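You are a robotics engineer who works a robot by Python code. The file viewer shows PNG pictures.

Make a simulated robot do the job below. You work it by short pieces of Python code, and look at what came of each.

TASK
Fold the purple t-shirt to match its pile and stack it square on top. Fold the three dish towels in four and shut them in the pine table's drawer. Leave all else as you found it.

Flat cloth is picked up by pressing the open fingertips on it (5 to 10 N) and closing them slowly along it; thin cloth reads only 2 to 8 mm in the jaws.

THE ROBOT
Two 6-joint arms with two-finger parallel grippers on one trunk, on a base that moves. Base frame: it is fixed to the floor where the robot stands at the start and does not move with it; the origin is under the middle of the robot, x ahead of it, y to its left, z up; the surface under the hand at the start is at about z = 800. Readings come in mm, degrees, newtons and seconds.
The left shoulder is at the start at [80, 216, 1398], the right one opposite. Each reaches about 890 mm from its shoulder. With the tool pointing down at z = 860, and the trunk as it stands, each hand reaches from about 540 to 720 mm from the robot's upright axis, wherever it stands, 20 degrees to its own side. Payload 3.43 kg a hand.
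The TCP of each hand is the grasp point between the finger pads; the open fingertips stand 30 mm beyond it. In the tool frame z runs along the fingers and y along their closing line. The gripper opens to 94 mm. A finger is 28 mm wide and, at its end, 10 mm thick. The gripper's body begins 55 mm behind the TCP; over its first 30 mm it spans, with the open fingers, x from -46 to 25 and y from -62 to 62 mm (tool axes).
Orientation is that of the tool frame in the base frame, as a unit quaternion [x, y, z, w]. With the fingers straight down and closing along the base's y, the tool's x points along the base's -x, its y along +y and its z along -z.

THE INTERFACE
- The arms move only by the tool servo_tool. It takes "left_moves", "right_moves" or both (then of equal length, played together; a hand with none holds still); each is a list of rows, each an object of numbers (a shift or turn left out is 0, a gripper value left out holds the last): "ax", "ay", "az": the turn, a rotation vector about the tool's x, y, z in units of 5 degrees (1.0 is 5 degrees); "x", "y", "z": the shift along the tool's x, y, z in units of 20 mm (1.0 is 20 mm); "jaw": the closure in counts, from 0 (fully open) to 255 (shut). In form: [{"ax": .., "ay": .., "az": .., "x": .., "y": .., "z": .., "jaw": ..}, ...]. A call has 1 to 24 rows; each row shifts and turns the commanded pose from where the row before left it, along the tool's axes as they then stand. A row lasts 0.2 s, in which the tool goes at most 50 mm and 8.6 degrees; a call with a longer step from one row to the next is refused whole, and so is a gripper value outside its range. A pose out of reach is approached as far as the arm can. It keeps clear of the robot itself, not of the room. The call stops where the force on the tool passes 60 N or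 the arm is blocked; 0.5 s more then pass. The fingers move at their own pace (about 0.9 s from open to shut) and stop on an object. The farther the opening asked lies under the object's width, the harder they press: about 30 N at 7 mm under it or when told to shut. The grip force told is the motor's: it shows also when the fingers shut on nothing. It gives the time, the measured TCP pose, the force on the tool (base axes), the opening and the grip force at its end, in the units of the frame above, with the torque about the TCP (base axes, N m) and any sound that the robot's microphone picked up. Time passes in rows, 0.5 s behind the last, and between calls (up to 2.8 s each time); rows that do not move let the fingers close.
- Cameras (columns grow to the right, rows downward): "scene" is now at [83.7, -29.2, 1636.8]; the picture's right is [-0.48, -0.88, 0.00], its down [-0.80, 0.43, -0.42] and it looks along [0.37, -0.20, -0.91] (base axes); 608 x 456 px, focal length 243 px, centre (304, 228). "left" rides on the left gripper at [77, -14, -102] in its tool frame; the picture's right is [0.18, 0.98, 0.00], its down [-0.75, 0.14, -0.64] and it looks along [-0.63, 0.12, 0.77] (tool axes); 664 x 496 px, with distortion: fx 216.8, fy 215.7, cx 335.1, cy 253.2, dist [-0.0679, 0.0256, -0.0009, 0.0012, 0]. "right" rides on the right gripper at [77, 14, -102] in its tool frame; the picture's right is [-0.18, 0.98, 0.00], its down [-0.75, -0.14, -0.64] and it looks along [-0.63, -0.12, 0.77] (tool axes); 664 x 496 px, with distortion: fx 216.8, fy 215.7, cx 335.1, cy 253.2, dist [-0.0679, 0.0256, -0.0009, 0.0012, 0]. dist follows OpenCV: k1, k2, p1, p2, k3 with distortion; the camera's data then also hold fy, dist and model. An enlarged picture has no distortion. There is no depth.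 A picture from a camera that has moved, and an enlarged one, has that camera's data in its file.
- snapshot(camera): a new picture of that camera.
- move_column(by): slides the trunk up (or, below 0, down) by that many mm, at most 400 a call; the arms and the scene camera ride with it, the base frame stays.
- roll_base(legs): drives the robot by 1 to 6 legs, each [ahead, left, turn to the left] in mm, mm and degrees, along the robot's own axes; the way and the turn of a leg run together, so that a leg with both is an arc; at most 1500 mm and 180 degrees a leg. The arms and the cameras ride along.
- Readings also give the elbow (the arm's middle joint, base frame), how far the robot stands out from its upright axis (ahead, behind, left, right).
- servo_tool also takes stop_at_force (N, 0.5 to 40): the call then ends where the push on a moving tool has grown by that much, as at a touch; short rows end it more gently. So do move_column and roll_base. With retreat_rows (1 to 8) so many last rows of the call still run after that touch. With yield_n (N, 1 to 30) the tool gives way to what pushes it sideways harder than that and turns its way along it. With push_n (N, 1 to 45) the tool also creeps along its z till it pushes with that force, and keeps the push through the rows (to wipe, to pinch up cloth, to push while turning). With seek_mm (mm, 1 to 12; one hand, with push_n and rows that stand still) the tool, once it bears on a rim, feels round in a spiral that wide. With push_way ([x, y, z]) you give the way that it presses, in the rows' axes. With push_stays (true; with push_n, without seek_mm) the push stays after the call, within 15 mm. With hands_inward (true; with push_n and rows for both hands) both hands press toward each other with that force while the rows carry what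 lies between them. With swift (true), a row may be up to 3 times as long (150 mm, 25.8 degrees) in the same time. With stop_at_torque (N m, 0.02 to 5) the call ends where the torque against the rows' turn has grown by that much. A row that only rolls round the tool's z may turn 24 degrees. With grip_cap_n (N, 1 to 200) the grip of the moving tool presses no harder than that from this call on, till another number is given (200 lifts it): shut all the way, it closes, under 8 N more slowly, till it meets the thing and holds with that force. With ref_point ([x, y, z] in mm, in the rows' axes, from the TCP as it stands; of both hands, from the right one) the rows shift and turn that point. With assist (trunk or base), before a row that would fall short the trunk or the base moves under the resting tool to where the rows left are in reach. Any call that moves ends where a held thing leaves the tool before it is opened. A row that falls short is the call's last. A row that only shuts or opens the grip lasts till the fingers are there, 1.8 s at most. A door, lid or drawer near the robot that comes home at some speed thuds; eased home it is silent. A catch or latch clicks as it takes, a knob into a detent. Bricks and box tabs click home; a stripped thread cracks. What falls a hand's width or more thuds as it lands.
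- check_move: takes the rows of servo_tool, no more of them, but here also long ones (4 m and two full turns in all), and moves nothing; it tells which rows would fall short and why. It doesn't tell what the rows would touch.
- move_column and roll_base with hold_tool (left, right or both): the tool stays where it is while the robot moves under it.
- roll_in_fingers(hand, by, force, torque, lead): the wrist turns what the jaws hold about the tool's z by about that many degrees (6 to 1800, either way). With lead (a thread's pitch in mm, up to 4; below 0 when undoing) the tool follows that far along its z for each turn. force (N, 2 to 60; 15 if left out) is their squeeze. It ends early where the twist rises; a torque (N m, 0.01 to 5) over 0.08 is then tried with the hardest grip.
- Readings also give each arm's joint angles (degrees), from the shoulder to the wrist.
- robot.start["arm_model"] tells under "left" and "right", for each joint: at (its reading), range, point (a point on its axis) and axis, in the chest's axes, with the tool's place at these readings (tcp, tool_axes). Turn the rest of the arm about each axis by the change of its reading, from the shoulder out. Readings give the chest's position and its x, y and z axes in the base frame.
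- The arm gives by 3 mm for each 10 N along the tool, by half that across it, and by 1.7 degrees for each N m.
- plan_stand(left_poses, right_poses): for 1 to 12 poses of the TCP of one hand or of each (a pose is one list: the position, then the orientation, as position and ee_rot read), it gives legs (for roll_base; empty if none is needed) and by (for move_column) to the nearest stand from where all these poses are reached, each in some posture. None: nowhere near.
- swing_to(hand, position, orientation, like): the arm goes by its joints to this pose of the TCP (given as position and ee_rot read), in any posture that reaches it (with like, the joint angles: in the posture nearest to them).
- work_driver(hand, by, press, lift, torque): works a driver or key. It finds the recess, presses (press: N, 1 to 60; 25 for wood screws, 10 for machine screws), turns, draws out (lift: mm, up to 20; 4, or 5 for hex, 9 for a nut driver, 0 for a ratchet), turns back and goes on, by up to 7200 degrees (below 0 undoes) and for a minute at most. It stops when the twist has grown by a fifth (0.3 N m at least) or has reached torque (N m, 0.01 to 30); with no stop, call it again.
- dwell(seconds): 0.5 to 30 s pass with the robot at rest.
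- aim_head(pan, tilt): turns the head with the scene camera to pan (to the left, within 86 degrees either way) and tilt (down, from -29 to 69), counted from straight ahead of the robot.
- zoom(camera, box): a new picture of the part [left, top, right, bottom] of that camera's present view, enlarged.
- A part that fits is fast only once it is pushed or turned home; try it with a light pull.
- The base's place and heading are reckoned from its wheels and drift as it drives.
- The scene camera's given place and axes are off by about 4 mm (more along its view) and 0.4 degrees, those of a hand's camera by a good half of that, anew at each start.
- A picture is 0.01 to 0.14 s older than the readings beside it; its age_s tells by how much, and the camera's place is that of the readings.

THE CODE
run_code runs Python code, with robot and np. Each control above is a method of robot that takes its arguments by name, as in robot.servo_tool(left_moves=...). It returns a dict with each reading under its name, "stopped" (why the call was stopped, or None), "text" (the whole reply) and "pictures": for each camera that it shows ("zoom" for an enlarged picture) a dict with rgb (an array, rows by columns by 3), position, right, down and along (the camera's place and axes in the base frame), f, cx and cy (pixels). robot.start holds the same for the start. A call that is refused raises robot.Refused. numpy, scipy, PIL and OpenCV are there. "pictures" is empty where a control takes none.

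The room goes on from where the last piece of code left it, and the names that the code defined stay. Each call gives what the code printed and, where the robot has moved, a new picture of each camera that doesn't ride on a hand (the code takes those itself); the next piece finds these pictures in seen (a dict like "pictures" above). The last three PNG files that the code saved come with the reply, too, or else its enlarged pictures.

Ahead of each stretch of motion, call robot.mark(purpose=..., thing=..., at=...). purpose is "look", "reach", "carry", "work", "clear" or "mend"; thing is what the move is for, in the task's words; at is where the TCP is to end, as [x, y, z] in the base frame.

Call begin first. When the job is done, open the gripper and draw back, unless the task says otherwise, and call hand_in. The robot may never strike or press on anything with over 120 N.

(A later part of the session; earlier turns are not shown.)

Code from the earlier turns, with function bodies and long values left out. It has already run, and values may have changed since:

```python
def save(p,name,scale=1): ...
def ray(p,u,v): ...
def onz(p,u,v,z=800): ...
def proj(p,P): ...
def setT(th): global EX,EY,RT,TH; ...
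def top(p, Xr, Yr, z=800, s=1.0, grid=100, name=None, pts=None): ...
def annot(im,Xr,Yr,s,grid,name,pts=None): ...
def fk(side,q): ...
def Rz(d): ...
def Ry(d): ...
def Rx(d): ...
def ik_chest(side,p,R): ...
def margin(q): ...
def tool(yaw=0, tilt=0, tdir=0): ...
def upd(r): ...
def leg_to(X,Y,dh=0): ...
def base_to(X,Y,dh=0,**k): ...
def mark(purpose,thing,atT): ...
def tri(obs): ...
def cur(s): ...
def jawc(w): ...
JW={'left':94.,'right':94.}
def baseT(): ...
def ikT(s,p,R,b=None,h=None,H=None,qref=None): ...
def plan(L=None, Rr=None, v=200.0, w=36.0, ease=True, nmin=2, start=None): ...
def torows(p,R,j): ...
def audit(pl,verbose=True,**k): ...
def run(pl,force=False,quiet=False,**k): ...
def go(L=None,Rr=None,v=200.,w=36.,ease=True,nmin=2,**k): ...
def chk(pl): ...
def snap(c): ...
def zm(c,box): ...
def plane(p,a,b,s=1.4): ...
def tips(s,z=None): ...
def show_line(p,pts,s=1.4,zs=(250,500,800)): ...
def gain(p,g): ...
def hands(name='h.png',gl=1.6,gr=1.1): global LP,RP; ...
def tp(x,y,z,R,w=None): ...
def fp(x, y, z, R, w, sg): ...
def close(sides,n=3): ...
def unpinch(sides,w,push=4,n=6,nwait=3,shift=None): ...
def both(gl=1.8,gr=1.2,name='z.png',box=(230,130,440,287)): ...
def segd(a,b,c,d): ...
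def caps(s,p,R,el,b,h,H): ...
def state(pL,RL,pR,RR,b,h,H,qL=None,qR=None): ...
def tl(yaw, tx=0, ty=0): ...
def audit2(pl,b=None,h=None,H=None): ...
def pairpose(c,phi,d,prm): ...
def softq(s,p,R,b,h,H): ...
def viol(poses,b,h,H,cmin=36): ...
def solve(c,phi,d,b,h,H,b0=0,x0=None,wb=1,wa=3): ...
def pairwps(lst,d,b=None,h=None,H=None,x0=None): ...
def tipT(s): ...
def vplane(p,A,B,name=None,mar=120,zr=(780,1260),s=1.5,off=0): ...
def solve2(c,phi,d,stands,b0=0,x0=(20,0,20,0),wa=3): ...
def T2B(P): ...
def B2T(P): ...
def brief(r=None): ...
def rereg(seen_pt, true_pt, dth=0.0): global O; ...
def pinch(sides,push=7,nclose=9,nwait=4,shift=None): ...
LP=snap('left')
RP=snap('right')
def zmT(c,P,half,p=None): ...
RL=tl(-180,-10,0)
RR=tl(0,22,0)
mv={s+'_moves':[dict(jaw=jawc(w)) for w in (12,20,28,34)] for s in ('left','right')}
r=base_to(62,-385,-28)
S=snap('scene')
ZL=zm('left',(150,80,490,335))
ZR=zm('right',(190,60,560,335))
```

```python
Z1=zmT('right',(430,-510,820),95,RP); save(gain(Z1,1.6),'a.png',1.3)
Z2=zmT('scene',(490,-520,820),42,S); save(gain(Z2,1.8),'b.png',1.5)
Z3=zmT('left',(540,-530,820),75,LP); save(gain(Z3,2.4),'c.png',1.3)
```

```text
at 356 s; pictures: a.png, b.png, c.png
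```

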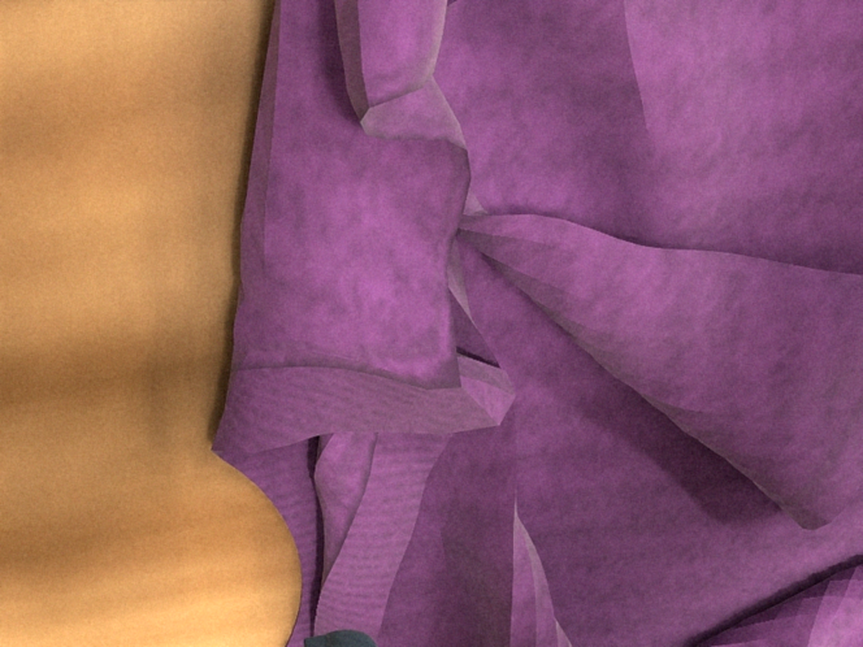

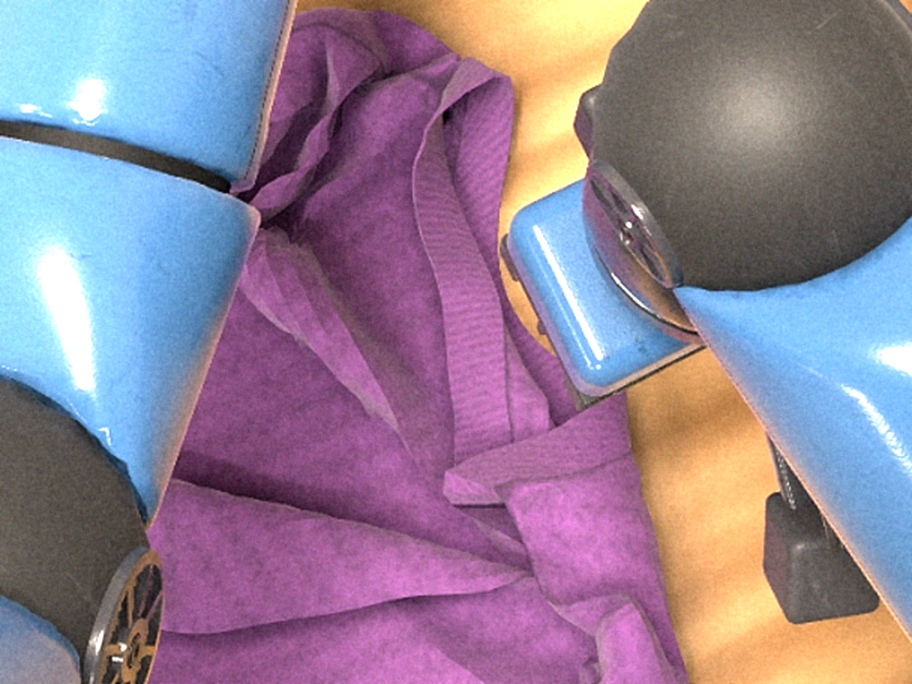

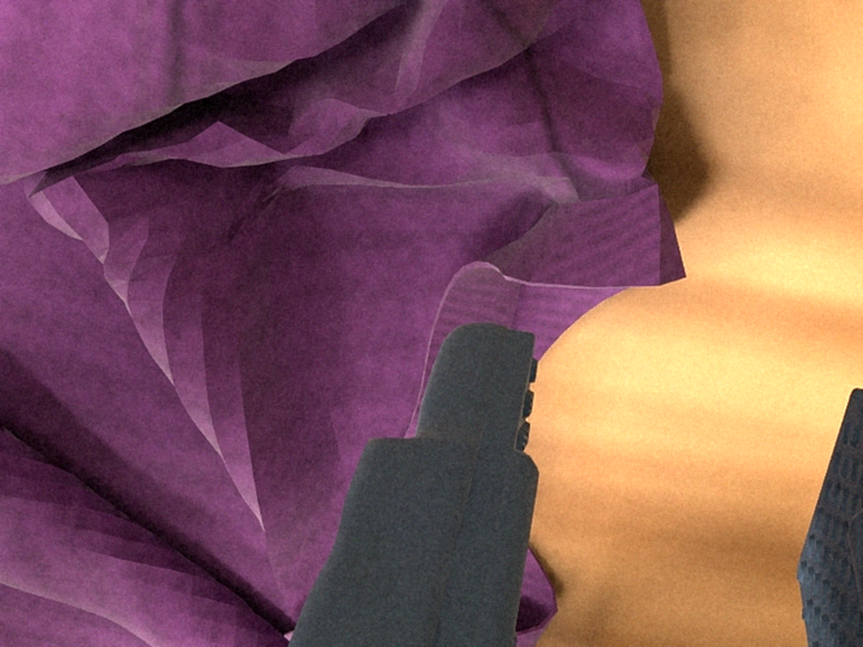

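```python
a=lambda u,v:(Z1,u/1.3,v/1.3); b=lambda u,v:(Z2,u/1.5,v/1.5); c=lambda u,v:(Z3,u/1.3,v/1.3)
print('near tip',tri([a(500,425),b(445,470)]))
print('rib/seam',tri([a(458,388),b(497,487)]))
print('shoulder edge',tri([a(468,150),b(552,603)]))
print('fold at rib',tri([a(213,450),b(626,392)]))
print('sleeve apex',tri([a(460,230),b(530,575)]))
print('far tip',tri([c(685,277),b(511,78)]))
print('far seam',tri([c(657,182),b(464,58)]))
print('back collar kink',tri([c(480,263),b(425,130)]))
```

```text
near tip (array([ 449. , -494.9,  830.2]), [0.2, 0.2])
rib/seam (array([ 432.9, -507. ,  838.7]), [0.4, 0.4])
shoulder edge (array([ 391.7, -506. ,  833. ]), [0.2, 0.2])
fold at rib (array([ 449.7, -561.9,  814.6]), [0.2, 0.2])
sleeve apex (array([ 406.6, -504.8,  825.7]), [1.4, 1.4])
far tip (array([ 568.9, -577.8,  830.7]), [0.4, 0.4])
far seam (array([ 585.8, -568. ,  827.8]), [1.5, 1.5])
back collar kink (array([ 564.6, -539.5,  832. ]), [1.9, 1.9])
at 356 s; pictures: none, as the robot has not moved
```

```python
RL=tl(-180,-8,0); RR=tl(0,16,0)
pl=plan([tp(582,-564,870,RL,56),tp(578,-562,811,RL,56)],[tp(441,-514,872,RR,52),tp(445,-512,816,RR,52)],v=110)
audit(pl); audit2(pl); chk(pl)
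mark('reach','purple t-shirt',[578,-562,840])
run(pl); both()
```

```text
audit left rows 8 margin (np.float64(6.3), 0, array([ -12.,   25.,    0.,   80.,    3., -109., -139.])) elbow z 1113 jump 4 end q [ -11.   24.    0.   60.    5.  -90. -141.]
 audit right rows 8 margin (np.float64(17.1), 0, array([-38.,   0.,   0., 113.,  -2., -98.,   9.])) elbow z 1068 jump 4 end q [-46.   3.   0.  89.  -5. -76.  18.]
 clearance [58, 53, 41, 31, 26, 24, 24, 27, 29]
every row is in reach
t 359.6 stopped None base [  57.9 -398.1] -28.5 H 1430.3
  left tip [ 578.  -563.6  810.9] F [ 0.6 -1.  -0.7] w 56.3 gf 0.1 q [ -11   24    0   60    5  -90 -140]
  right tip [ 444.9 -513.   815.8] F [ 0.5 -1.4  1. ] w 52.1 gf 0.2 q [-46   3   0  88  -5 -76  18]
  err left [-0.1 -1.7 -0.1] 0.3
  err right [-0.1 -1.1 -0.2] 0.4
at 360 s; pictures: scene, z.png
```

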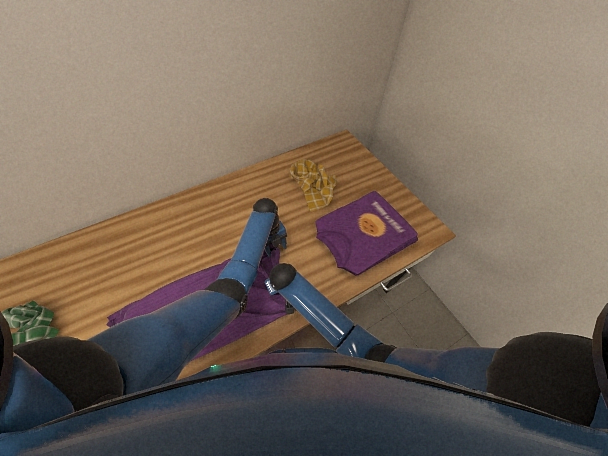

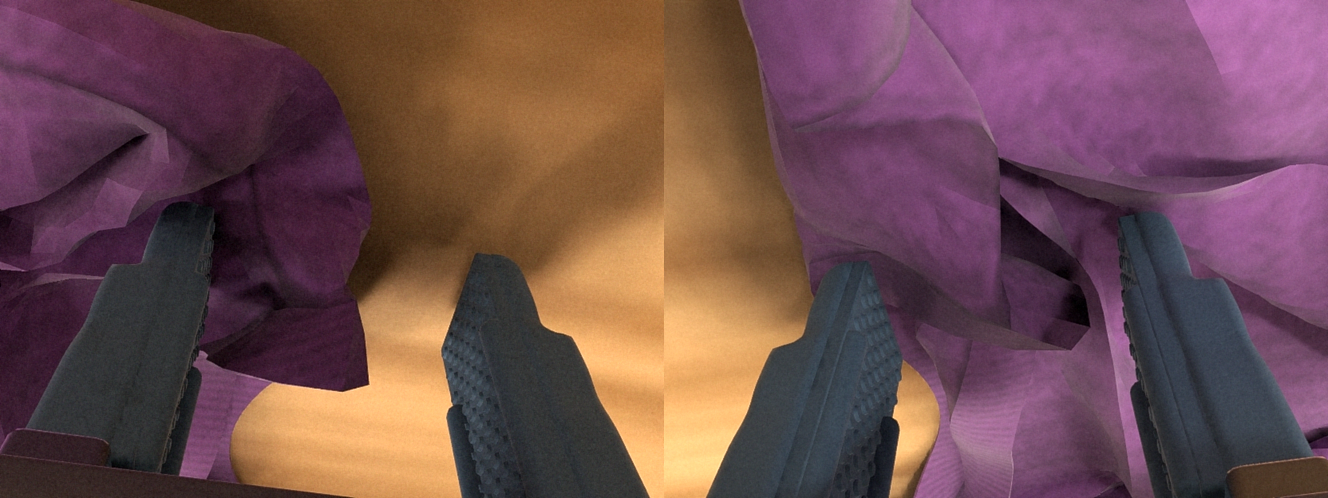

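```python
close(['left','right'],n=7); both()
```

```text
t 364.5 stopped None base [  57.9 -398.1] -28.5 H 1430.3
  left tip [ 578.5 -563.1  811.7] F [2.6 1.  1.8] w 3.1 gf 30.4 q [ -11   24    0   60    5  -90 -141]
  right tip [ 445.2 -512.9  815.6] F [ 0.2 -1.2  1.4] w 4.2 gf 29.8 q [-46   3   0  88  -5 -76  18]
at 365 s; pictures: scene, z.png
```

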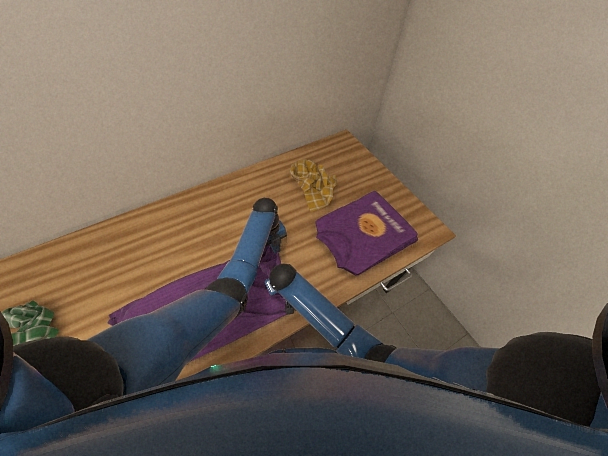

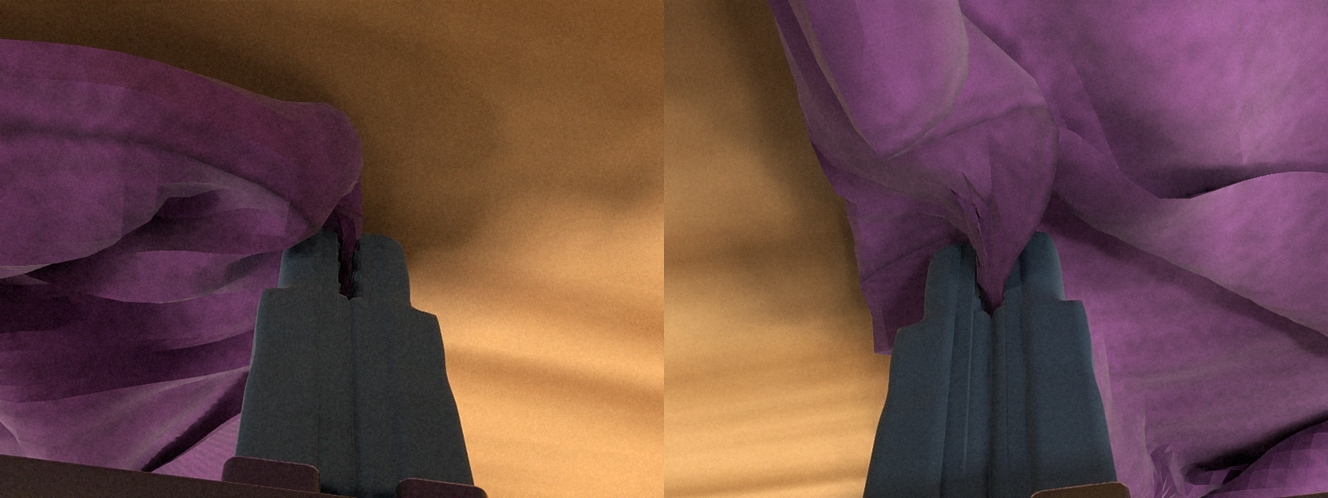

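```python
RL=tl(-180,-4,28); RR=tl(0,16,28)
pl=plan([tp(581,-572,832,tl(-180,-8,6)),tp(585,-600,842,tl(-180,-6,18)),tp(588,-632,826,RL)],[tp(442,-535,846,tl(0,16,6)),tp(436,-585,852,tl(0,16,18)),tp(432,-634,826,RR)],v=90)
audit(pl); audit2(pl); chk(pl)
mark('work','purple t-shirt',[588,-645,852])
run(pl); hands('h.png',1.9,1.3)
S=snap('scene'); top(gain(S,1.5),(280,720),(-760,120),z=806,s=1.3,grid=50,name='a.png')
```

```text
audit left rows 10 margin (-99, 7, 'out of reach') elbow z 1116 jump 13 end q [ -20.   44.    0.   28.   -7.  -90. -130.]
 audit right rows 10 margin (np.float64(31.9), 8, array([-15.,  -0.,   0.,  93.,  27., -83., -14.])) elbow z 1067 jump 5 end q [-10.   2.   0.  87.  32. -83. -21.]
 clearance [30, 32, 39, 50, 63, 76, 90, None, None, None, None]
left hand would fall short: row 7, 8, 9, 10 (row 7: the arm is stretched; short by 5.0 mm and 1.0 degrees; the last pose is in reach with the trunk moved by -100.0 mm; with assist the robot looks for a place from which the rows are in reach)
 audit left rows 10 margin (-99, 7, 'out of reach') elbow z 1116 jump 13 end q [ -20.   44.    0.   28.   -7.  -90. -130.]
 audit right rows 10 margin (np.float64(31.9), 8, array([-15.,  -0.,   0.,  93.,  27., -83., -14.])) elbow z 1067 jump 5 end q [-10.   2.   0.  87.  32. -83. -21.]
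Traceback (most recent call last):
  File "code118", line 5, in <module>
    run(pl); hands('h.png',1.9,1.3)
    ~~~^^^^
  File "code11", line 58, in run
    audit(pl); raise Exception('audit failed')
               ^^^^^^^^^^^^^^^^^^^^^^^^^^^^^^^
Exception: audit failed
at 365 s; pictures: scene
```

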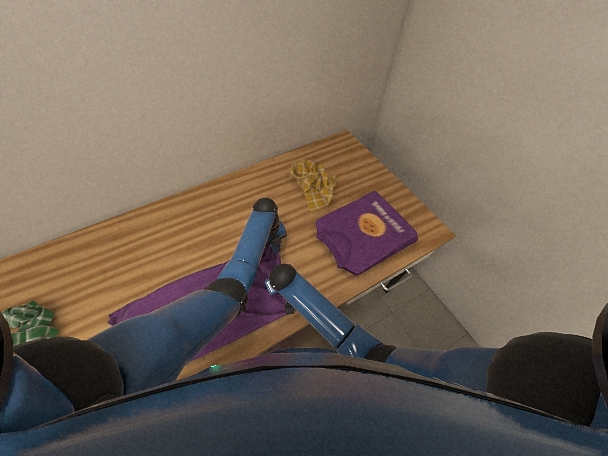

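```python
RL=tl(-180,8,14); RR=tl(0,18,26)
pl=plan([tp(581,-572,832,tl(-180,-6,3)),tp(585,-600,842,tl(-180,0,9)),tp(588,-632,826,RL)],[tp(442,-535,846,tl(0,16,6)),tp(436,-585,852,tl(0,17,18)),tp(432,-634,826,RR)],v=90)
audit(pl); audit2(pl); chk(pl)
run(pl); hands('h.png',1.9,1.3)
S=snap('scene'); top(gain(S,1.5),(280,720),(-760,120),z=806,s=1.3,grid=50,name='a.png')
```

```text
audit left rows 10 margin (np.float64(18.5), 10, array([ -25.,   37.,    0.,   38.,  -15.,  -83., -124.])) elbow z 1116 jump 6 end q [ -25.   37.    0.   38.  -15.  -83. -124.]
 audit right rows 10 margin (np.float64(33.7), 7, array([-19.,  -2.,   0.,  97.,  23., -81., -10.])) elbow z 1067 jump 5 end q [-10.   0.   0.  89.  31. -81. -21.]
 clearance [30, 32, 40, 50, 63, 74, 80, 82, 82, 80, 79]
every row is in reach
t 367.0 stopped None base [  57.9 -398.1] -28.5 H 1430.3
  left tip [ 587.7 -632.1  825.7] F [ 0.1  0.4 -1.2] w 2.8 gf 30.1 q [ -25   37    0   40  -14  -83 -124]
  right tip [ 432.4 -634.2  826.4] F [-0.1 -0.   1.7] w 3.8 gf 30.0 q [-11   0   0  89  30 -80 -20]
  err left [-0.1  0.2 -0.2] 0.6
  err right [0.5 0.1 0.6] 0.6
at 367 s; pictures: scene, h.png, a.png
```

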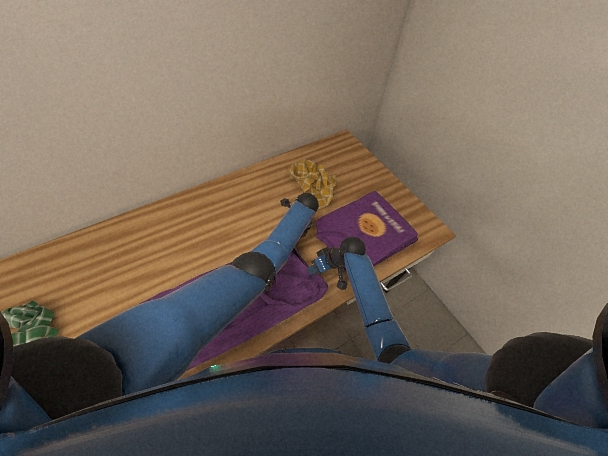

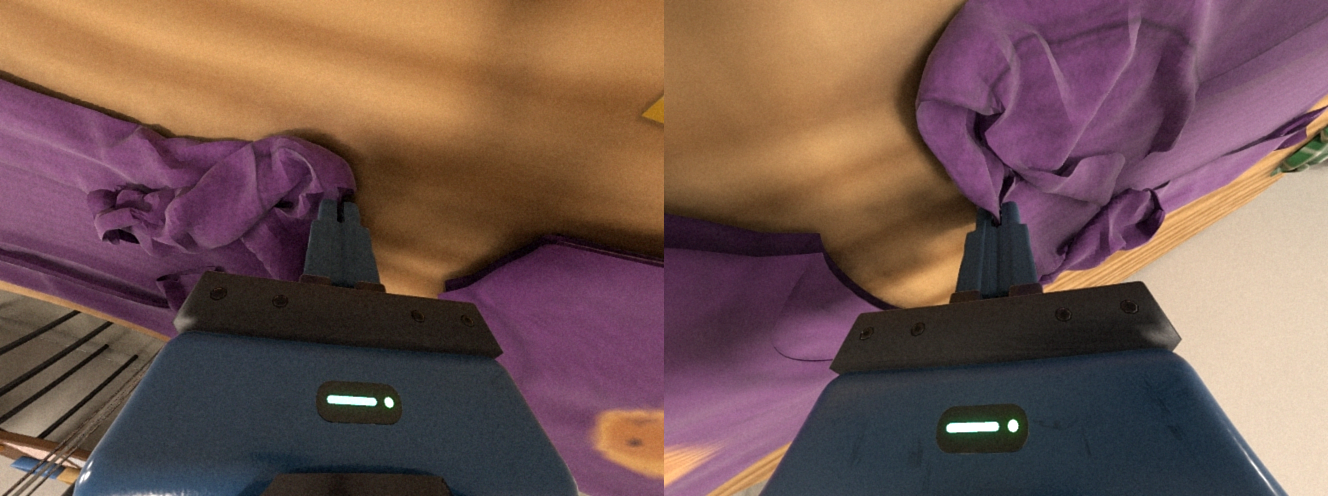

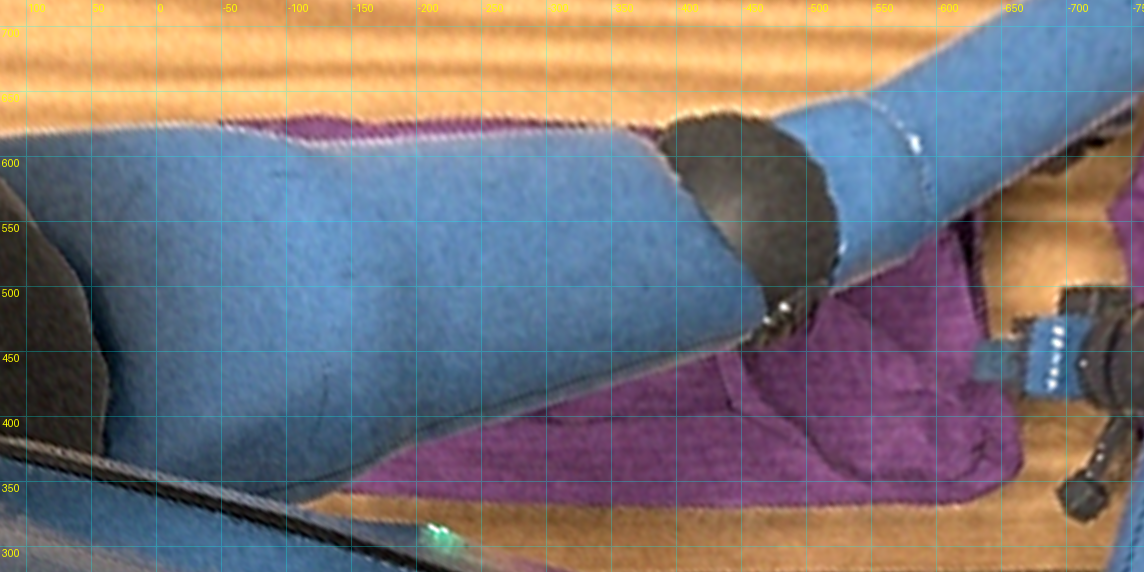

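```python
ZR=zm('right',(230,0,570,255)); save(gain(ZR,1.7),'a.png',1.4)
ZL=zm('left',(70,90,400,337)); save(gain(ZL,2.5),'b.png',1.4)
Z2=zmT('scene',(440,-570,820),50,S); top(gain(Z2,1.8),(300,600),(-720,-380),z=815,s=2.8,grid=50,name='c.png')
print('hem far corner',B2T(onz(RP,655,112,806)),B2T(onz(RP,640,122,806)))
```

```text
hem far corner [574.51893393  19.60134773 806.        ] [583.49670097   2.6126397  806.        ]
at 367 s; pictures: a.png, b.png, c.png
```

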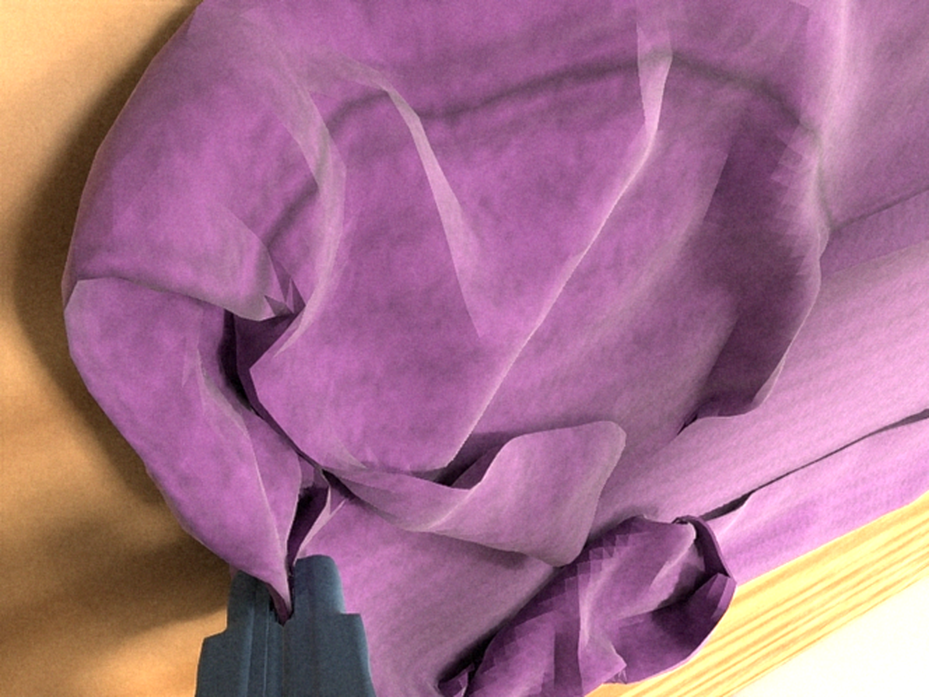

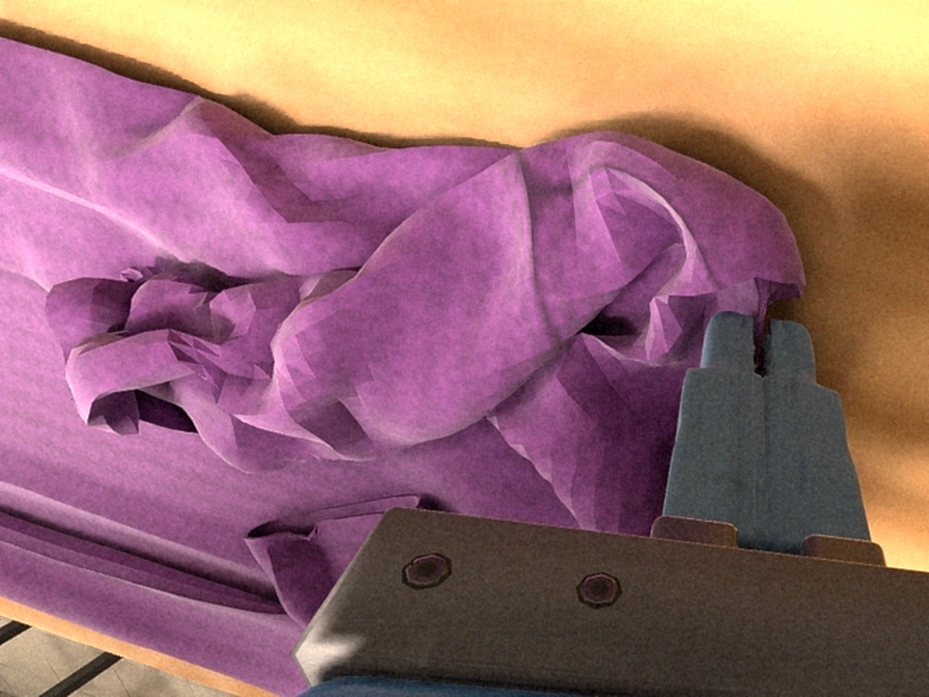

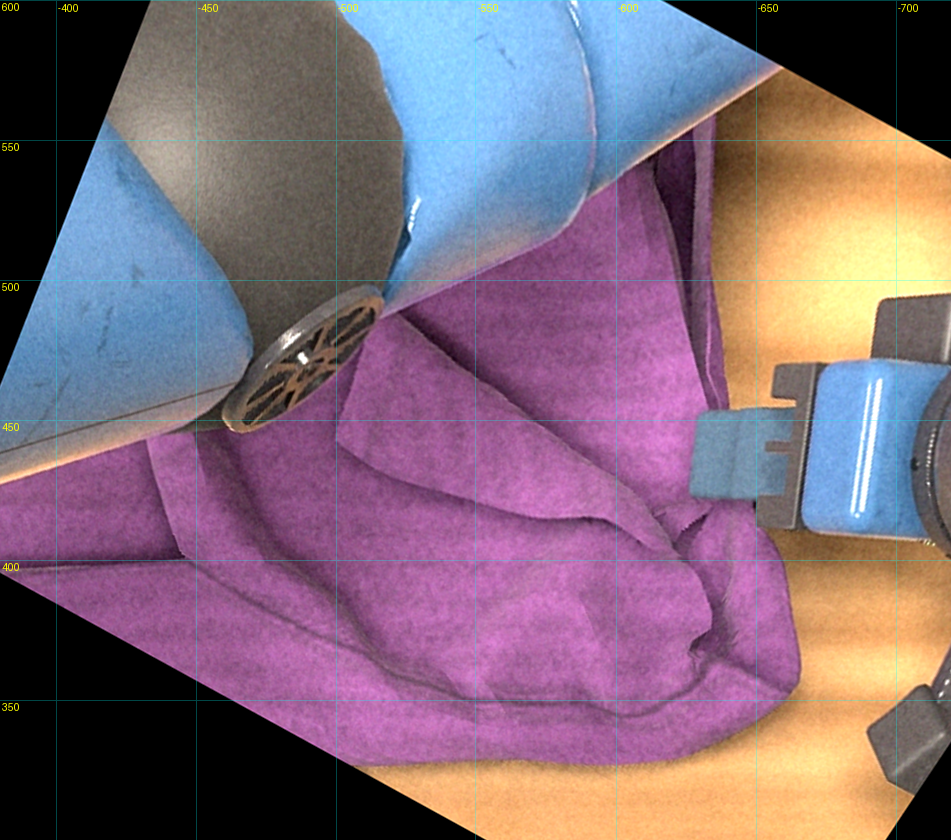

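```python
mark('mend','purple t-shirt',[578,-700,852])
r=base_to(48,-462,-28.5,hold_tool='right'); brief(r)
hands('h.png',1.9,1.3)
ZL=zm('left',(70,90,400,337)); save(gain(ZL,2.5),'b.png',1.4)
```

```text
t 369.0 stopped None base [  47.3 -461.7] -28.6 H 1430.3
  left tip [ 577.2 -695.6  826.1] F [-0.2  2.1 -0.8] w 2.8 gf 30.7 q [ -25   36    0   41  -14  -84 -124]
  right tip [ 432.5 -633.7  827. ] F [ 1.4 -5.8 -0.2] w 3.8 gf 30.5 q [-22   0   0  90  28 -76 -11]
at 370 s; pictures: scene, h.png, b.png
```

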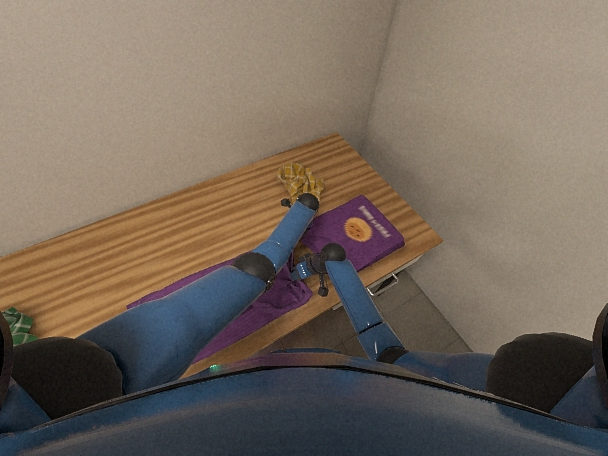

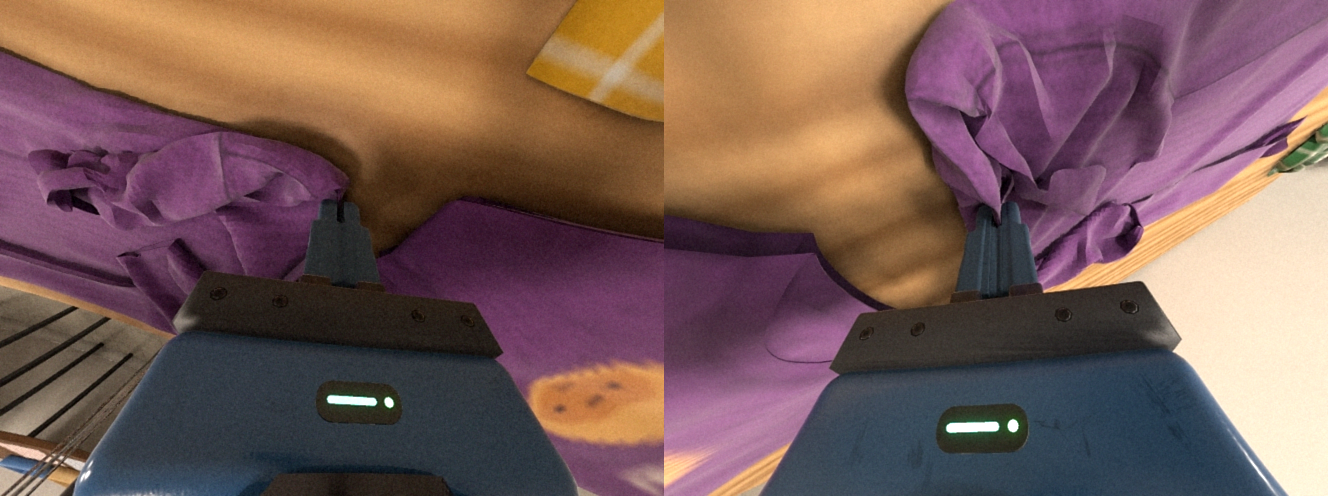

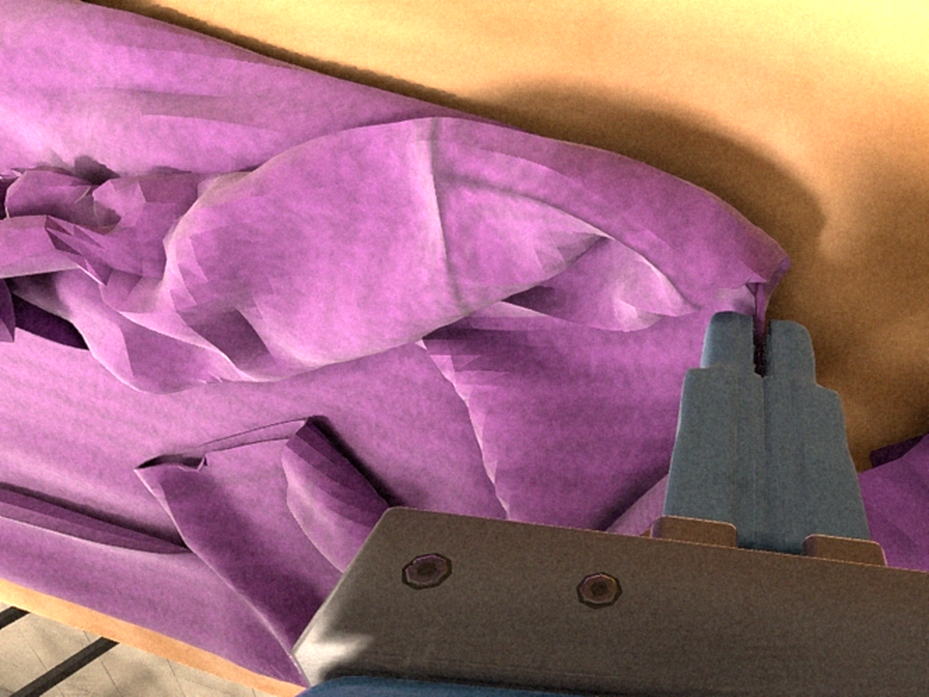

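```python
RL=tl(-180,8,14)
go([tp(582,-690,817,RL)],None,v=50,quiet=True)
upd(robot.servo_tool(left_moves=[dict(jaw=jawc(w)) for w in (12,20,28,30)])); JW['left']=30.
R2=tl(-165,5,0)
pl=plan([tp(580,-698,850,RL,30),tp(575,-680,900,tl(-178,8,6),30),tp(540,-520,905,tl(-170,8,0),24),tp(512,-400,870,R2,20),tp(510,-385,813,R2,20)],None,v=200)
audit(pl); audit2(pl); chk(pl)
```

```text
audit left rows 13 margin (np.float64(12.1), 8, array([  -5.,   -2.,    0.,  111.,   -4., -103., -137.])) elbow z 1066 jump 18 end q [  13.  -12.    0.  105.   -1.  -88. -149.]
 clearance [65, 65, 77, 82, 77, 73, 73, 84, 101, 125, 149, 164, 170, 172]
every row is in reach
at 372 s; pictures: scene
```

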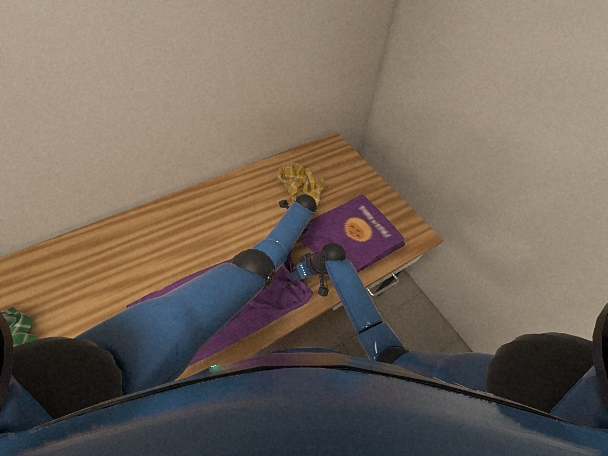

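```python
mark('mend','purple t-shirt',[500,-390,840])
go([tp(580,-698,850,RL,30),tp(575,-680,900,tl(-178,8,6),30),tp(520,-450,905,tl(-168,8,0),24)],None,v=220)
hands('h.png',1.9,1.3)
top(gain(LP,2.2),(300,680),(-740,-230),z=812,s=2.0,grid=50,name='a.png')
```

```text
t 375.0 stopped None base [  47.4 -461.2] -28.6 H 1430.3
  left tip [ 520.2 -450.4  905.7] F [ 1.4 -1.3 -0.7] w 24.1 gf 0.1 q [   1   -8    0  118   -4 -102 -142]
  right tip [ 433.1 -633.3  827. ] F [-0.6 -3.4  0.7] w 3.8 gf 30.0 q [-22   0   0  90  28 -76 -11]
  err left [ 0.1 -0.4  0.7] 0.3
at 375 s; pictures: scene, h.png, a.png
```

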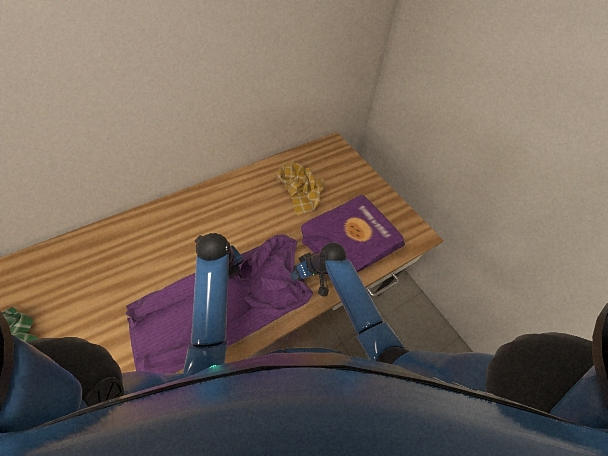

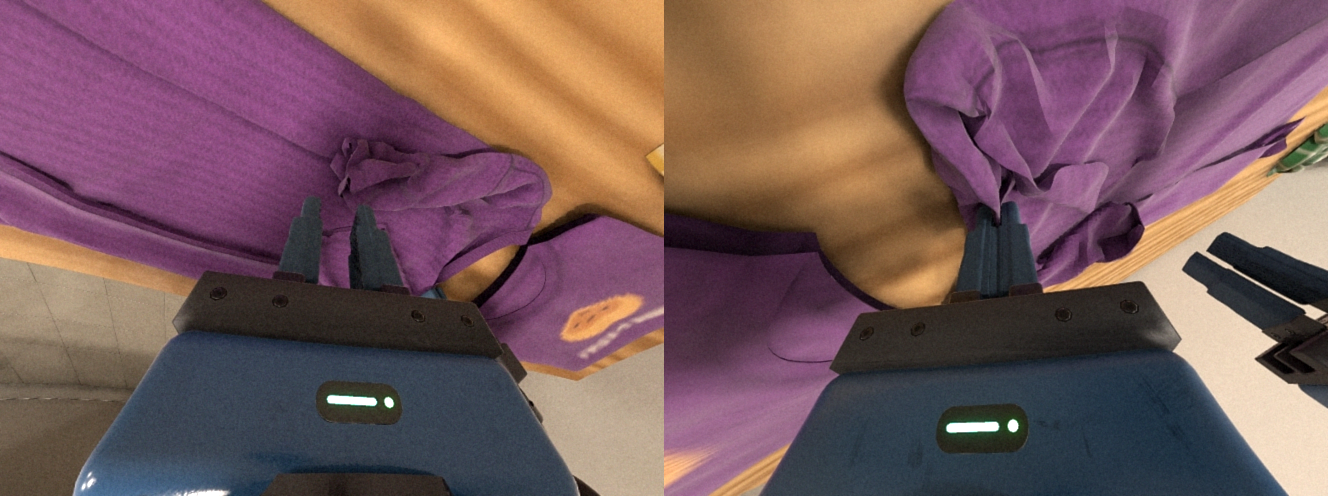

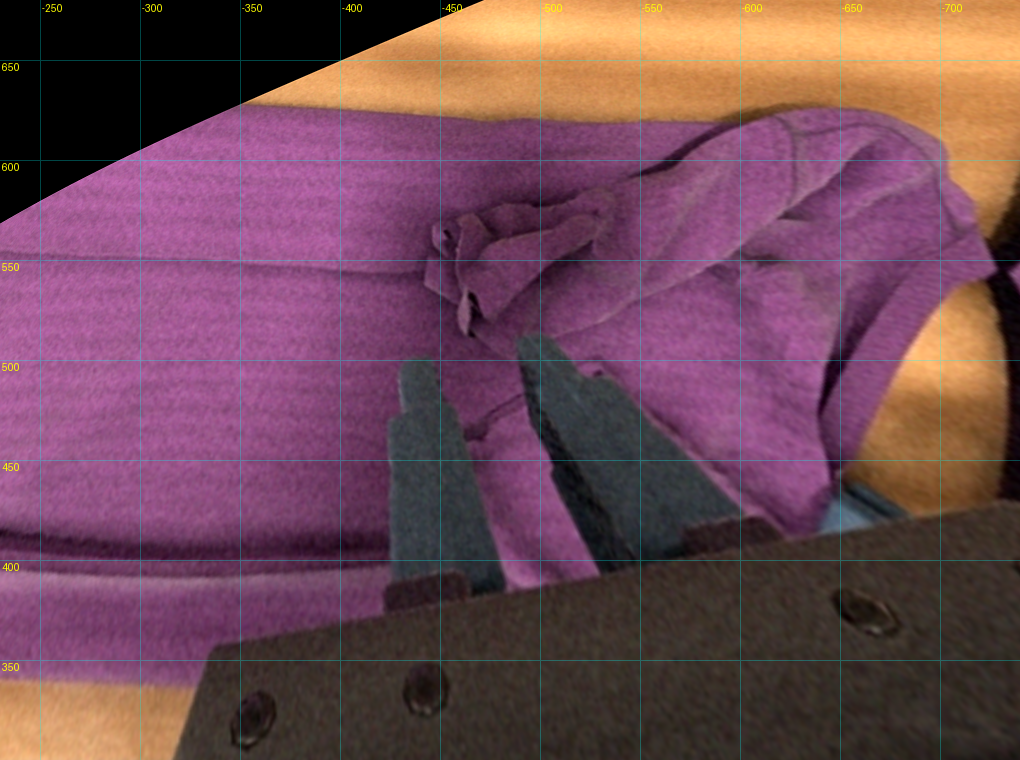

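```python
brief()
R2=tl(-160,5,0)
pl=plan([tp(475,-400,860,R2,22),tp(462,-392,811,R2,22)],None,v=130)
audit(pl); audit2(pl)
run(pl,quiet=True)
r=upd(robot.servo_tool(left_moves=[dict(jaw=jawc(22))]*4,push_n=9,push_stays=True)); brief(r)
RR=tl(0,18,26)
pl=plan(None,[tp(426,-665,842,RR),tp(420,-690,848,RR)],v=30,ease=False)
audit(pl); audit2(pl)
mark('mend','purple t-shirt',[412,-730,872])
r=run(pl,grip_cap_n=2.5)
RP=snap('right'); save(gain(RP,1.5),'a.png',1.4)
```

```text
t 375.0 stopped None base [  47.4 -461.2] -28.6 H 1430.3
  left tip [ 520.2 -450.4  905.7] F [ 1.4 -1.3 -0.7] w 24.1 gf 0.1 q [   1   -8    0  118   -4 -102 -142]
  right tip [ 433.1 -633.3  827. ] F [-0.6 -3.4  0.7] w 3.8 gf 30.0 q [-22   0   0  90  28 -76 -11]
 audit left rows 7 margin (np.float64(12.7), 0, array([   1.,   -8.,    0.,  117.,   -4., -102., -141.])) elbow z 1066 jump 4 end q [   8.  -19.    0.  110.   -2.  -86. -140.]
 clearance [129, 133, 140, 146, 150, 151, 152, 153]
t 378.5 stopped None base [  47.4 -461.1] -28.6 H 1430.4
  left tip [ 462.5 -391.3  803.3] F [ 0.6  1.5 10.8] w 22.0 gf 0.9 q [   9  -18    0  108   -2  -86 -140]
  right tip [ 432.1 -632.9  827.4] F [-0.4 -3.6  1.4] w 3.8 gf 30.2 q [-22   0   0  90  28 -76 -11]
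 audit right rows 11 margin (np.float64(31.5), 11, array([-12.,  -1.,   0.,  94.,  30., -84., -18.])) elbow z 1068 jump 1 end q [-12.  -1.   0.  94.  30. -84. -18.]
 clearance [154, 159, 164, 170, 175, 181, 187, 192, 198, 203, 209, 215]
t 381.8 stopped None base [  47.4 -461.2] -28.6 H 1430.3
  left tip [ 462.5 -391.4  803.3] F [-0.2  1.2 11.1] w 22.0 gf 0.1 q [   9  -18    0  108   -2  -86 -140]
  right tip [ 420.5 -691.   847.9] F [-2.7 -1.5 -0.3] w 5.2 gf 1.2 q [-12   0   0  94  30 -84 -18]
  err right [ 0.5 -1.  -0. ] 0.2
at 382 s; pictures: scene, a.png
```

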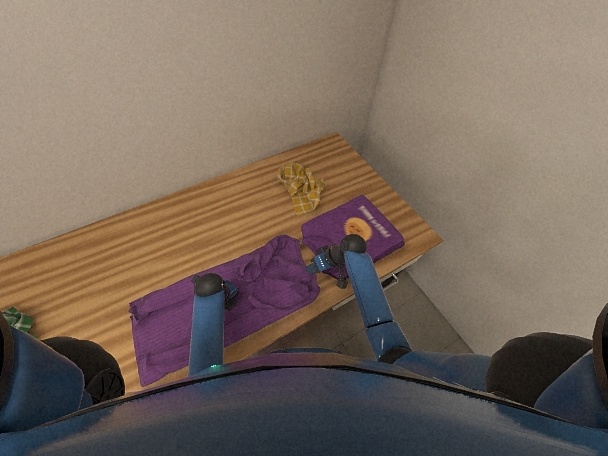

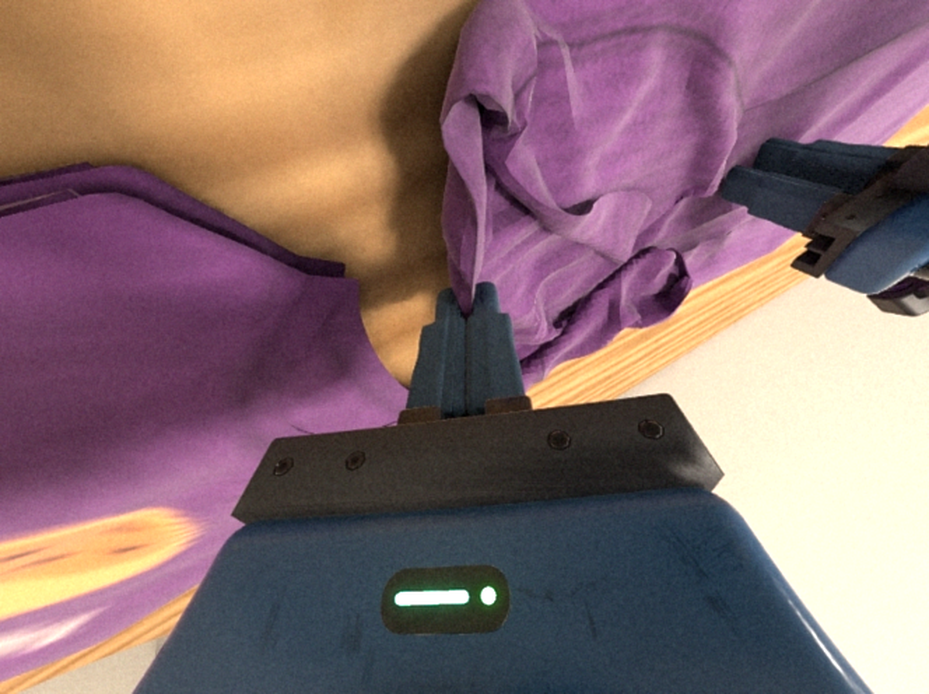

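```python
go(None,[tp(412,-722,844,RR)],v=35,ease=False)
RP=snap('right'); save(gain(RP,1.5),'a.png',1.4)
S=snap('scene'); Z2=zmT('scene',(470,-600,815),60,S); top(gain(Z2,1.8),(290,670),(-800,-380),z=812,s=2.3,grid=50,name='c.png')
```

```text
t 384.3 stopped None base [  47.4 -461.2] -28.6 H 1430.3
  left tip [ 462.5 -391.4  803.4] F [0.6 0.8 7.3] w 22.0 gf 0.3 q [   9  -18    0  108   -2  -86 -140]
  right tip [ 412.7 -721.6  843.8] F [-1.  -1.1 -1.3] w 3.1 gf 30.0 q [ -7   0   0  92  31 -85 -23]
  err right [ 0.6  0.3 -0.2] 0.3
at 385 s; pictures: scene, a.png, c.png
```

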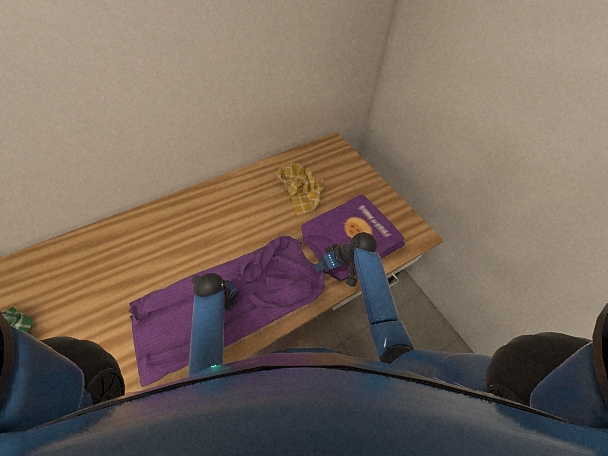

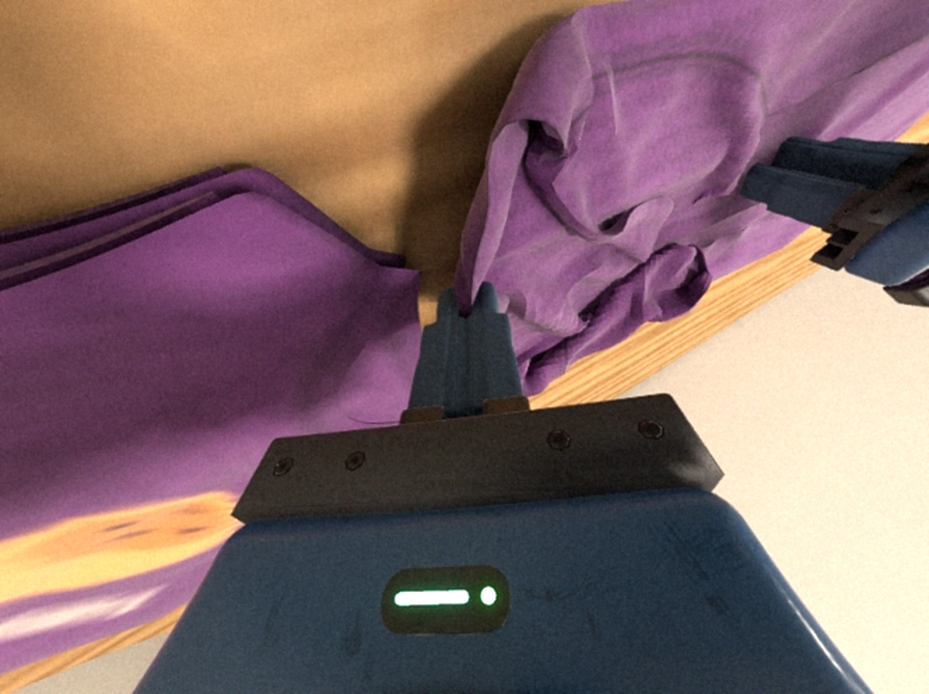

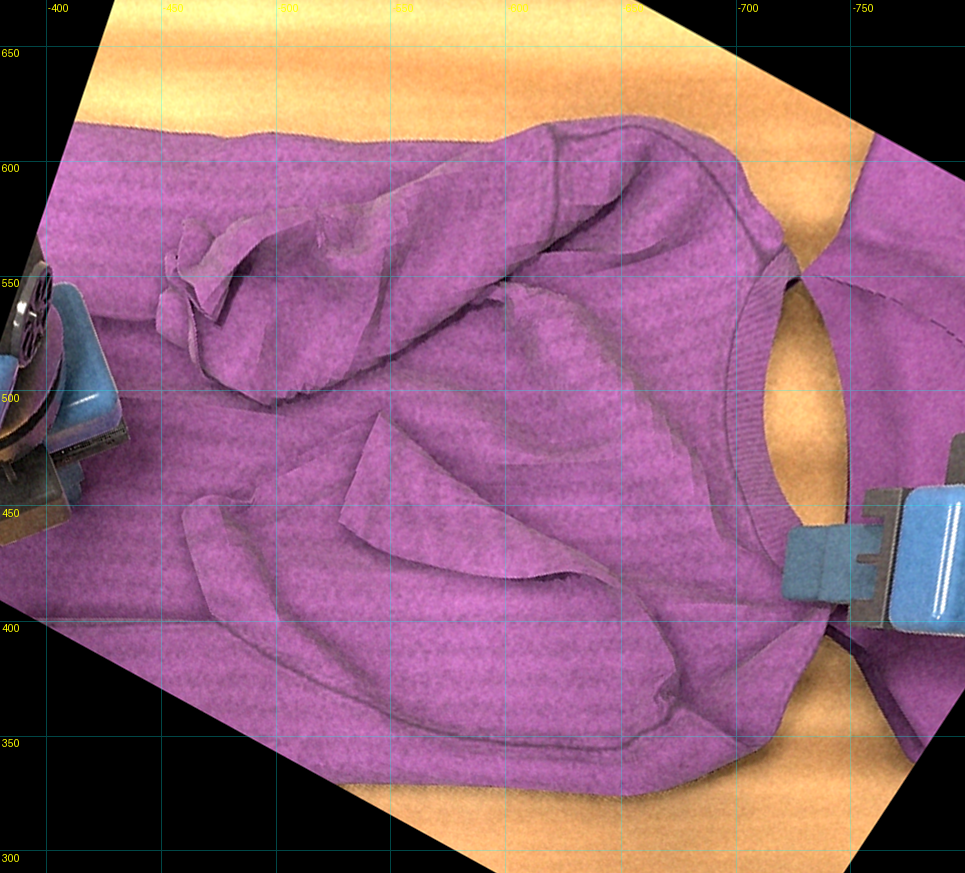

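```python
top(gain(S,1.5),(280,720),(-800,60),z=806,s=1.3,grid=50,name='a.png')
Z1=zmT('right',(490,-510,825),70,RP); save(gain(Z1,1.8),'b.png',1.4)
Z2=zmT('scene',(500,-520,820),34,S); save(gain(Z2,1.8),'c.png',1.5)
```

```text
at 385 s; pictures: a.png, b.png, c.png
```

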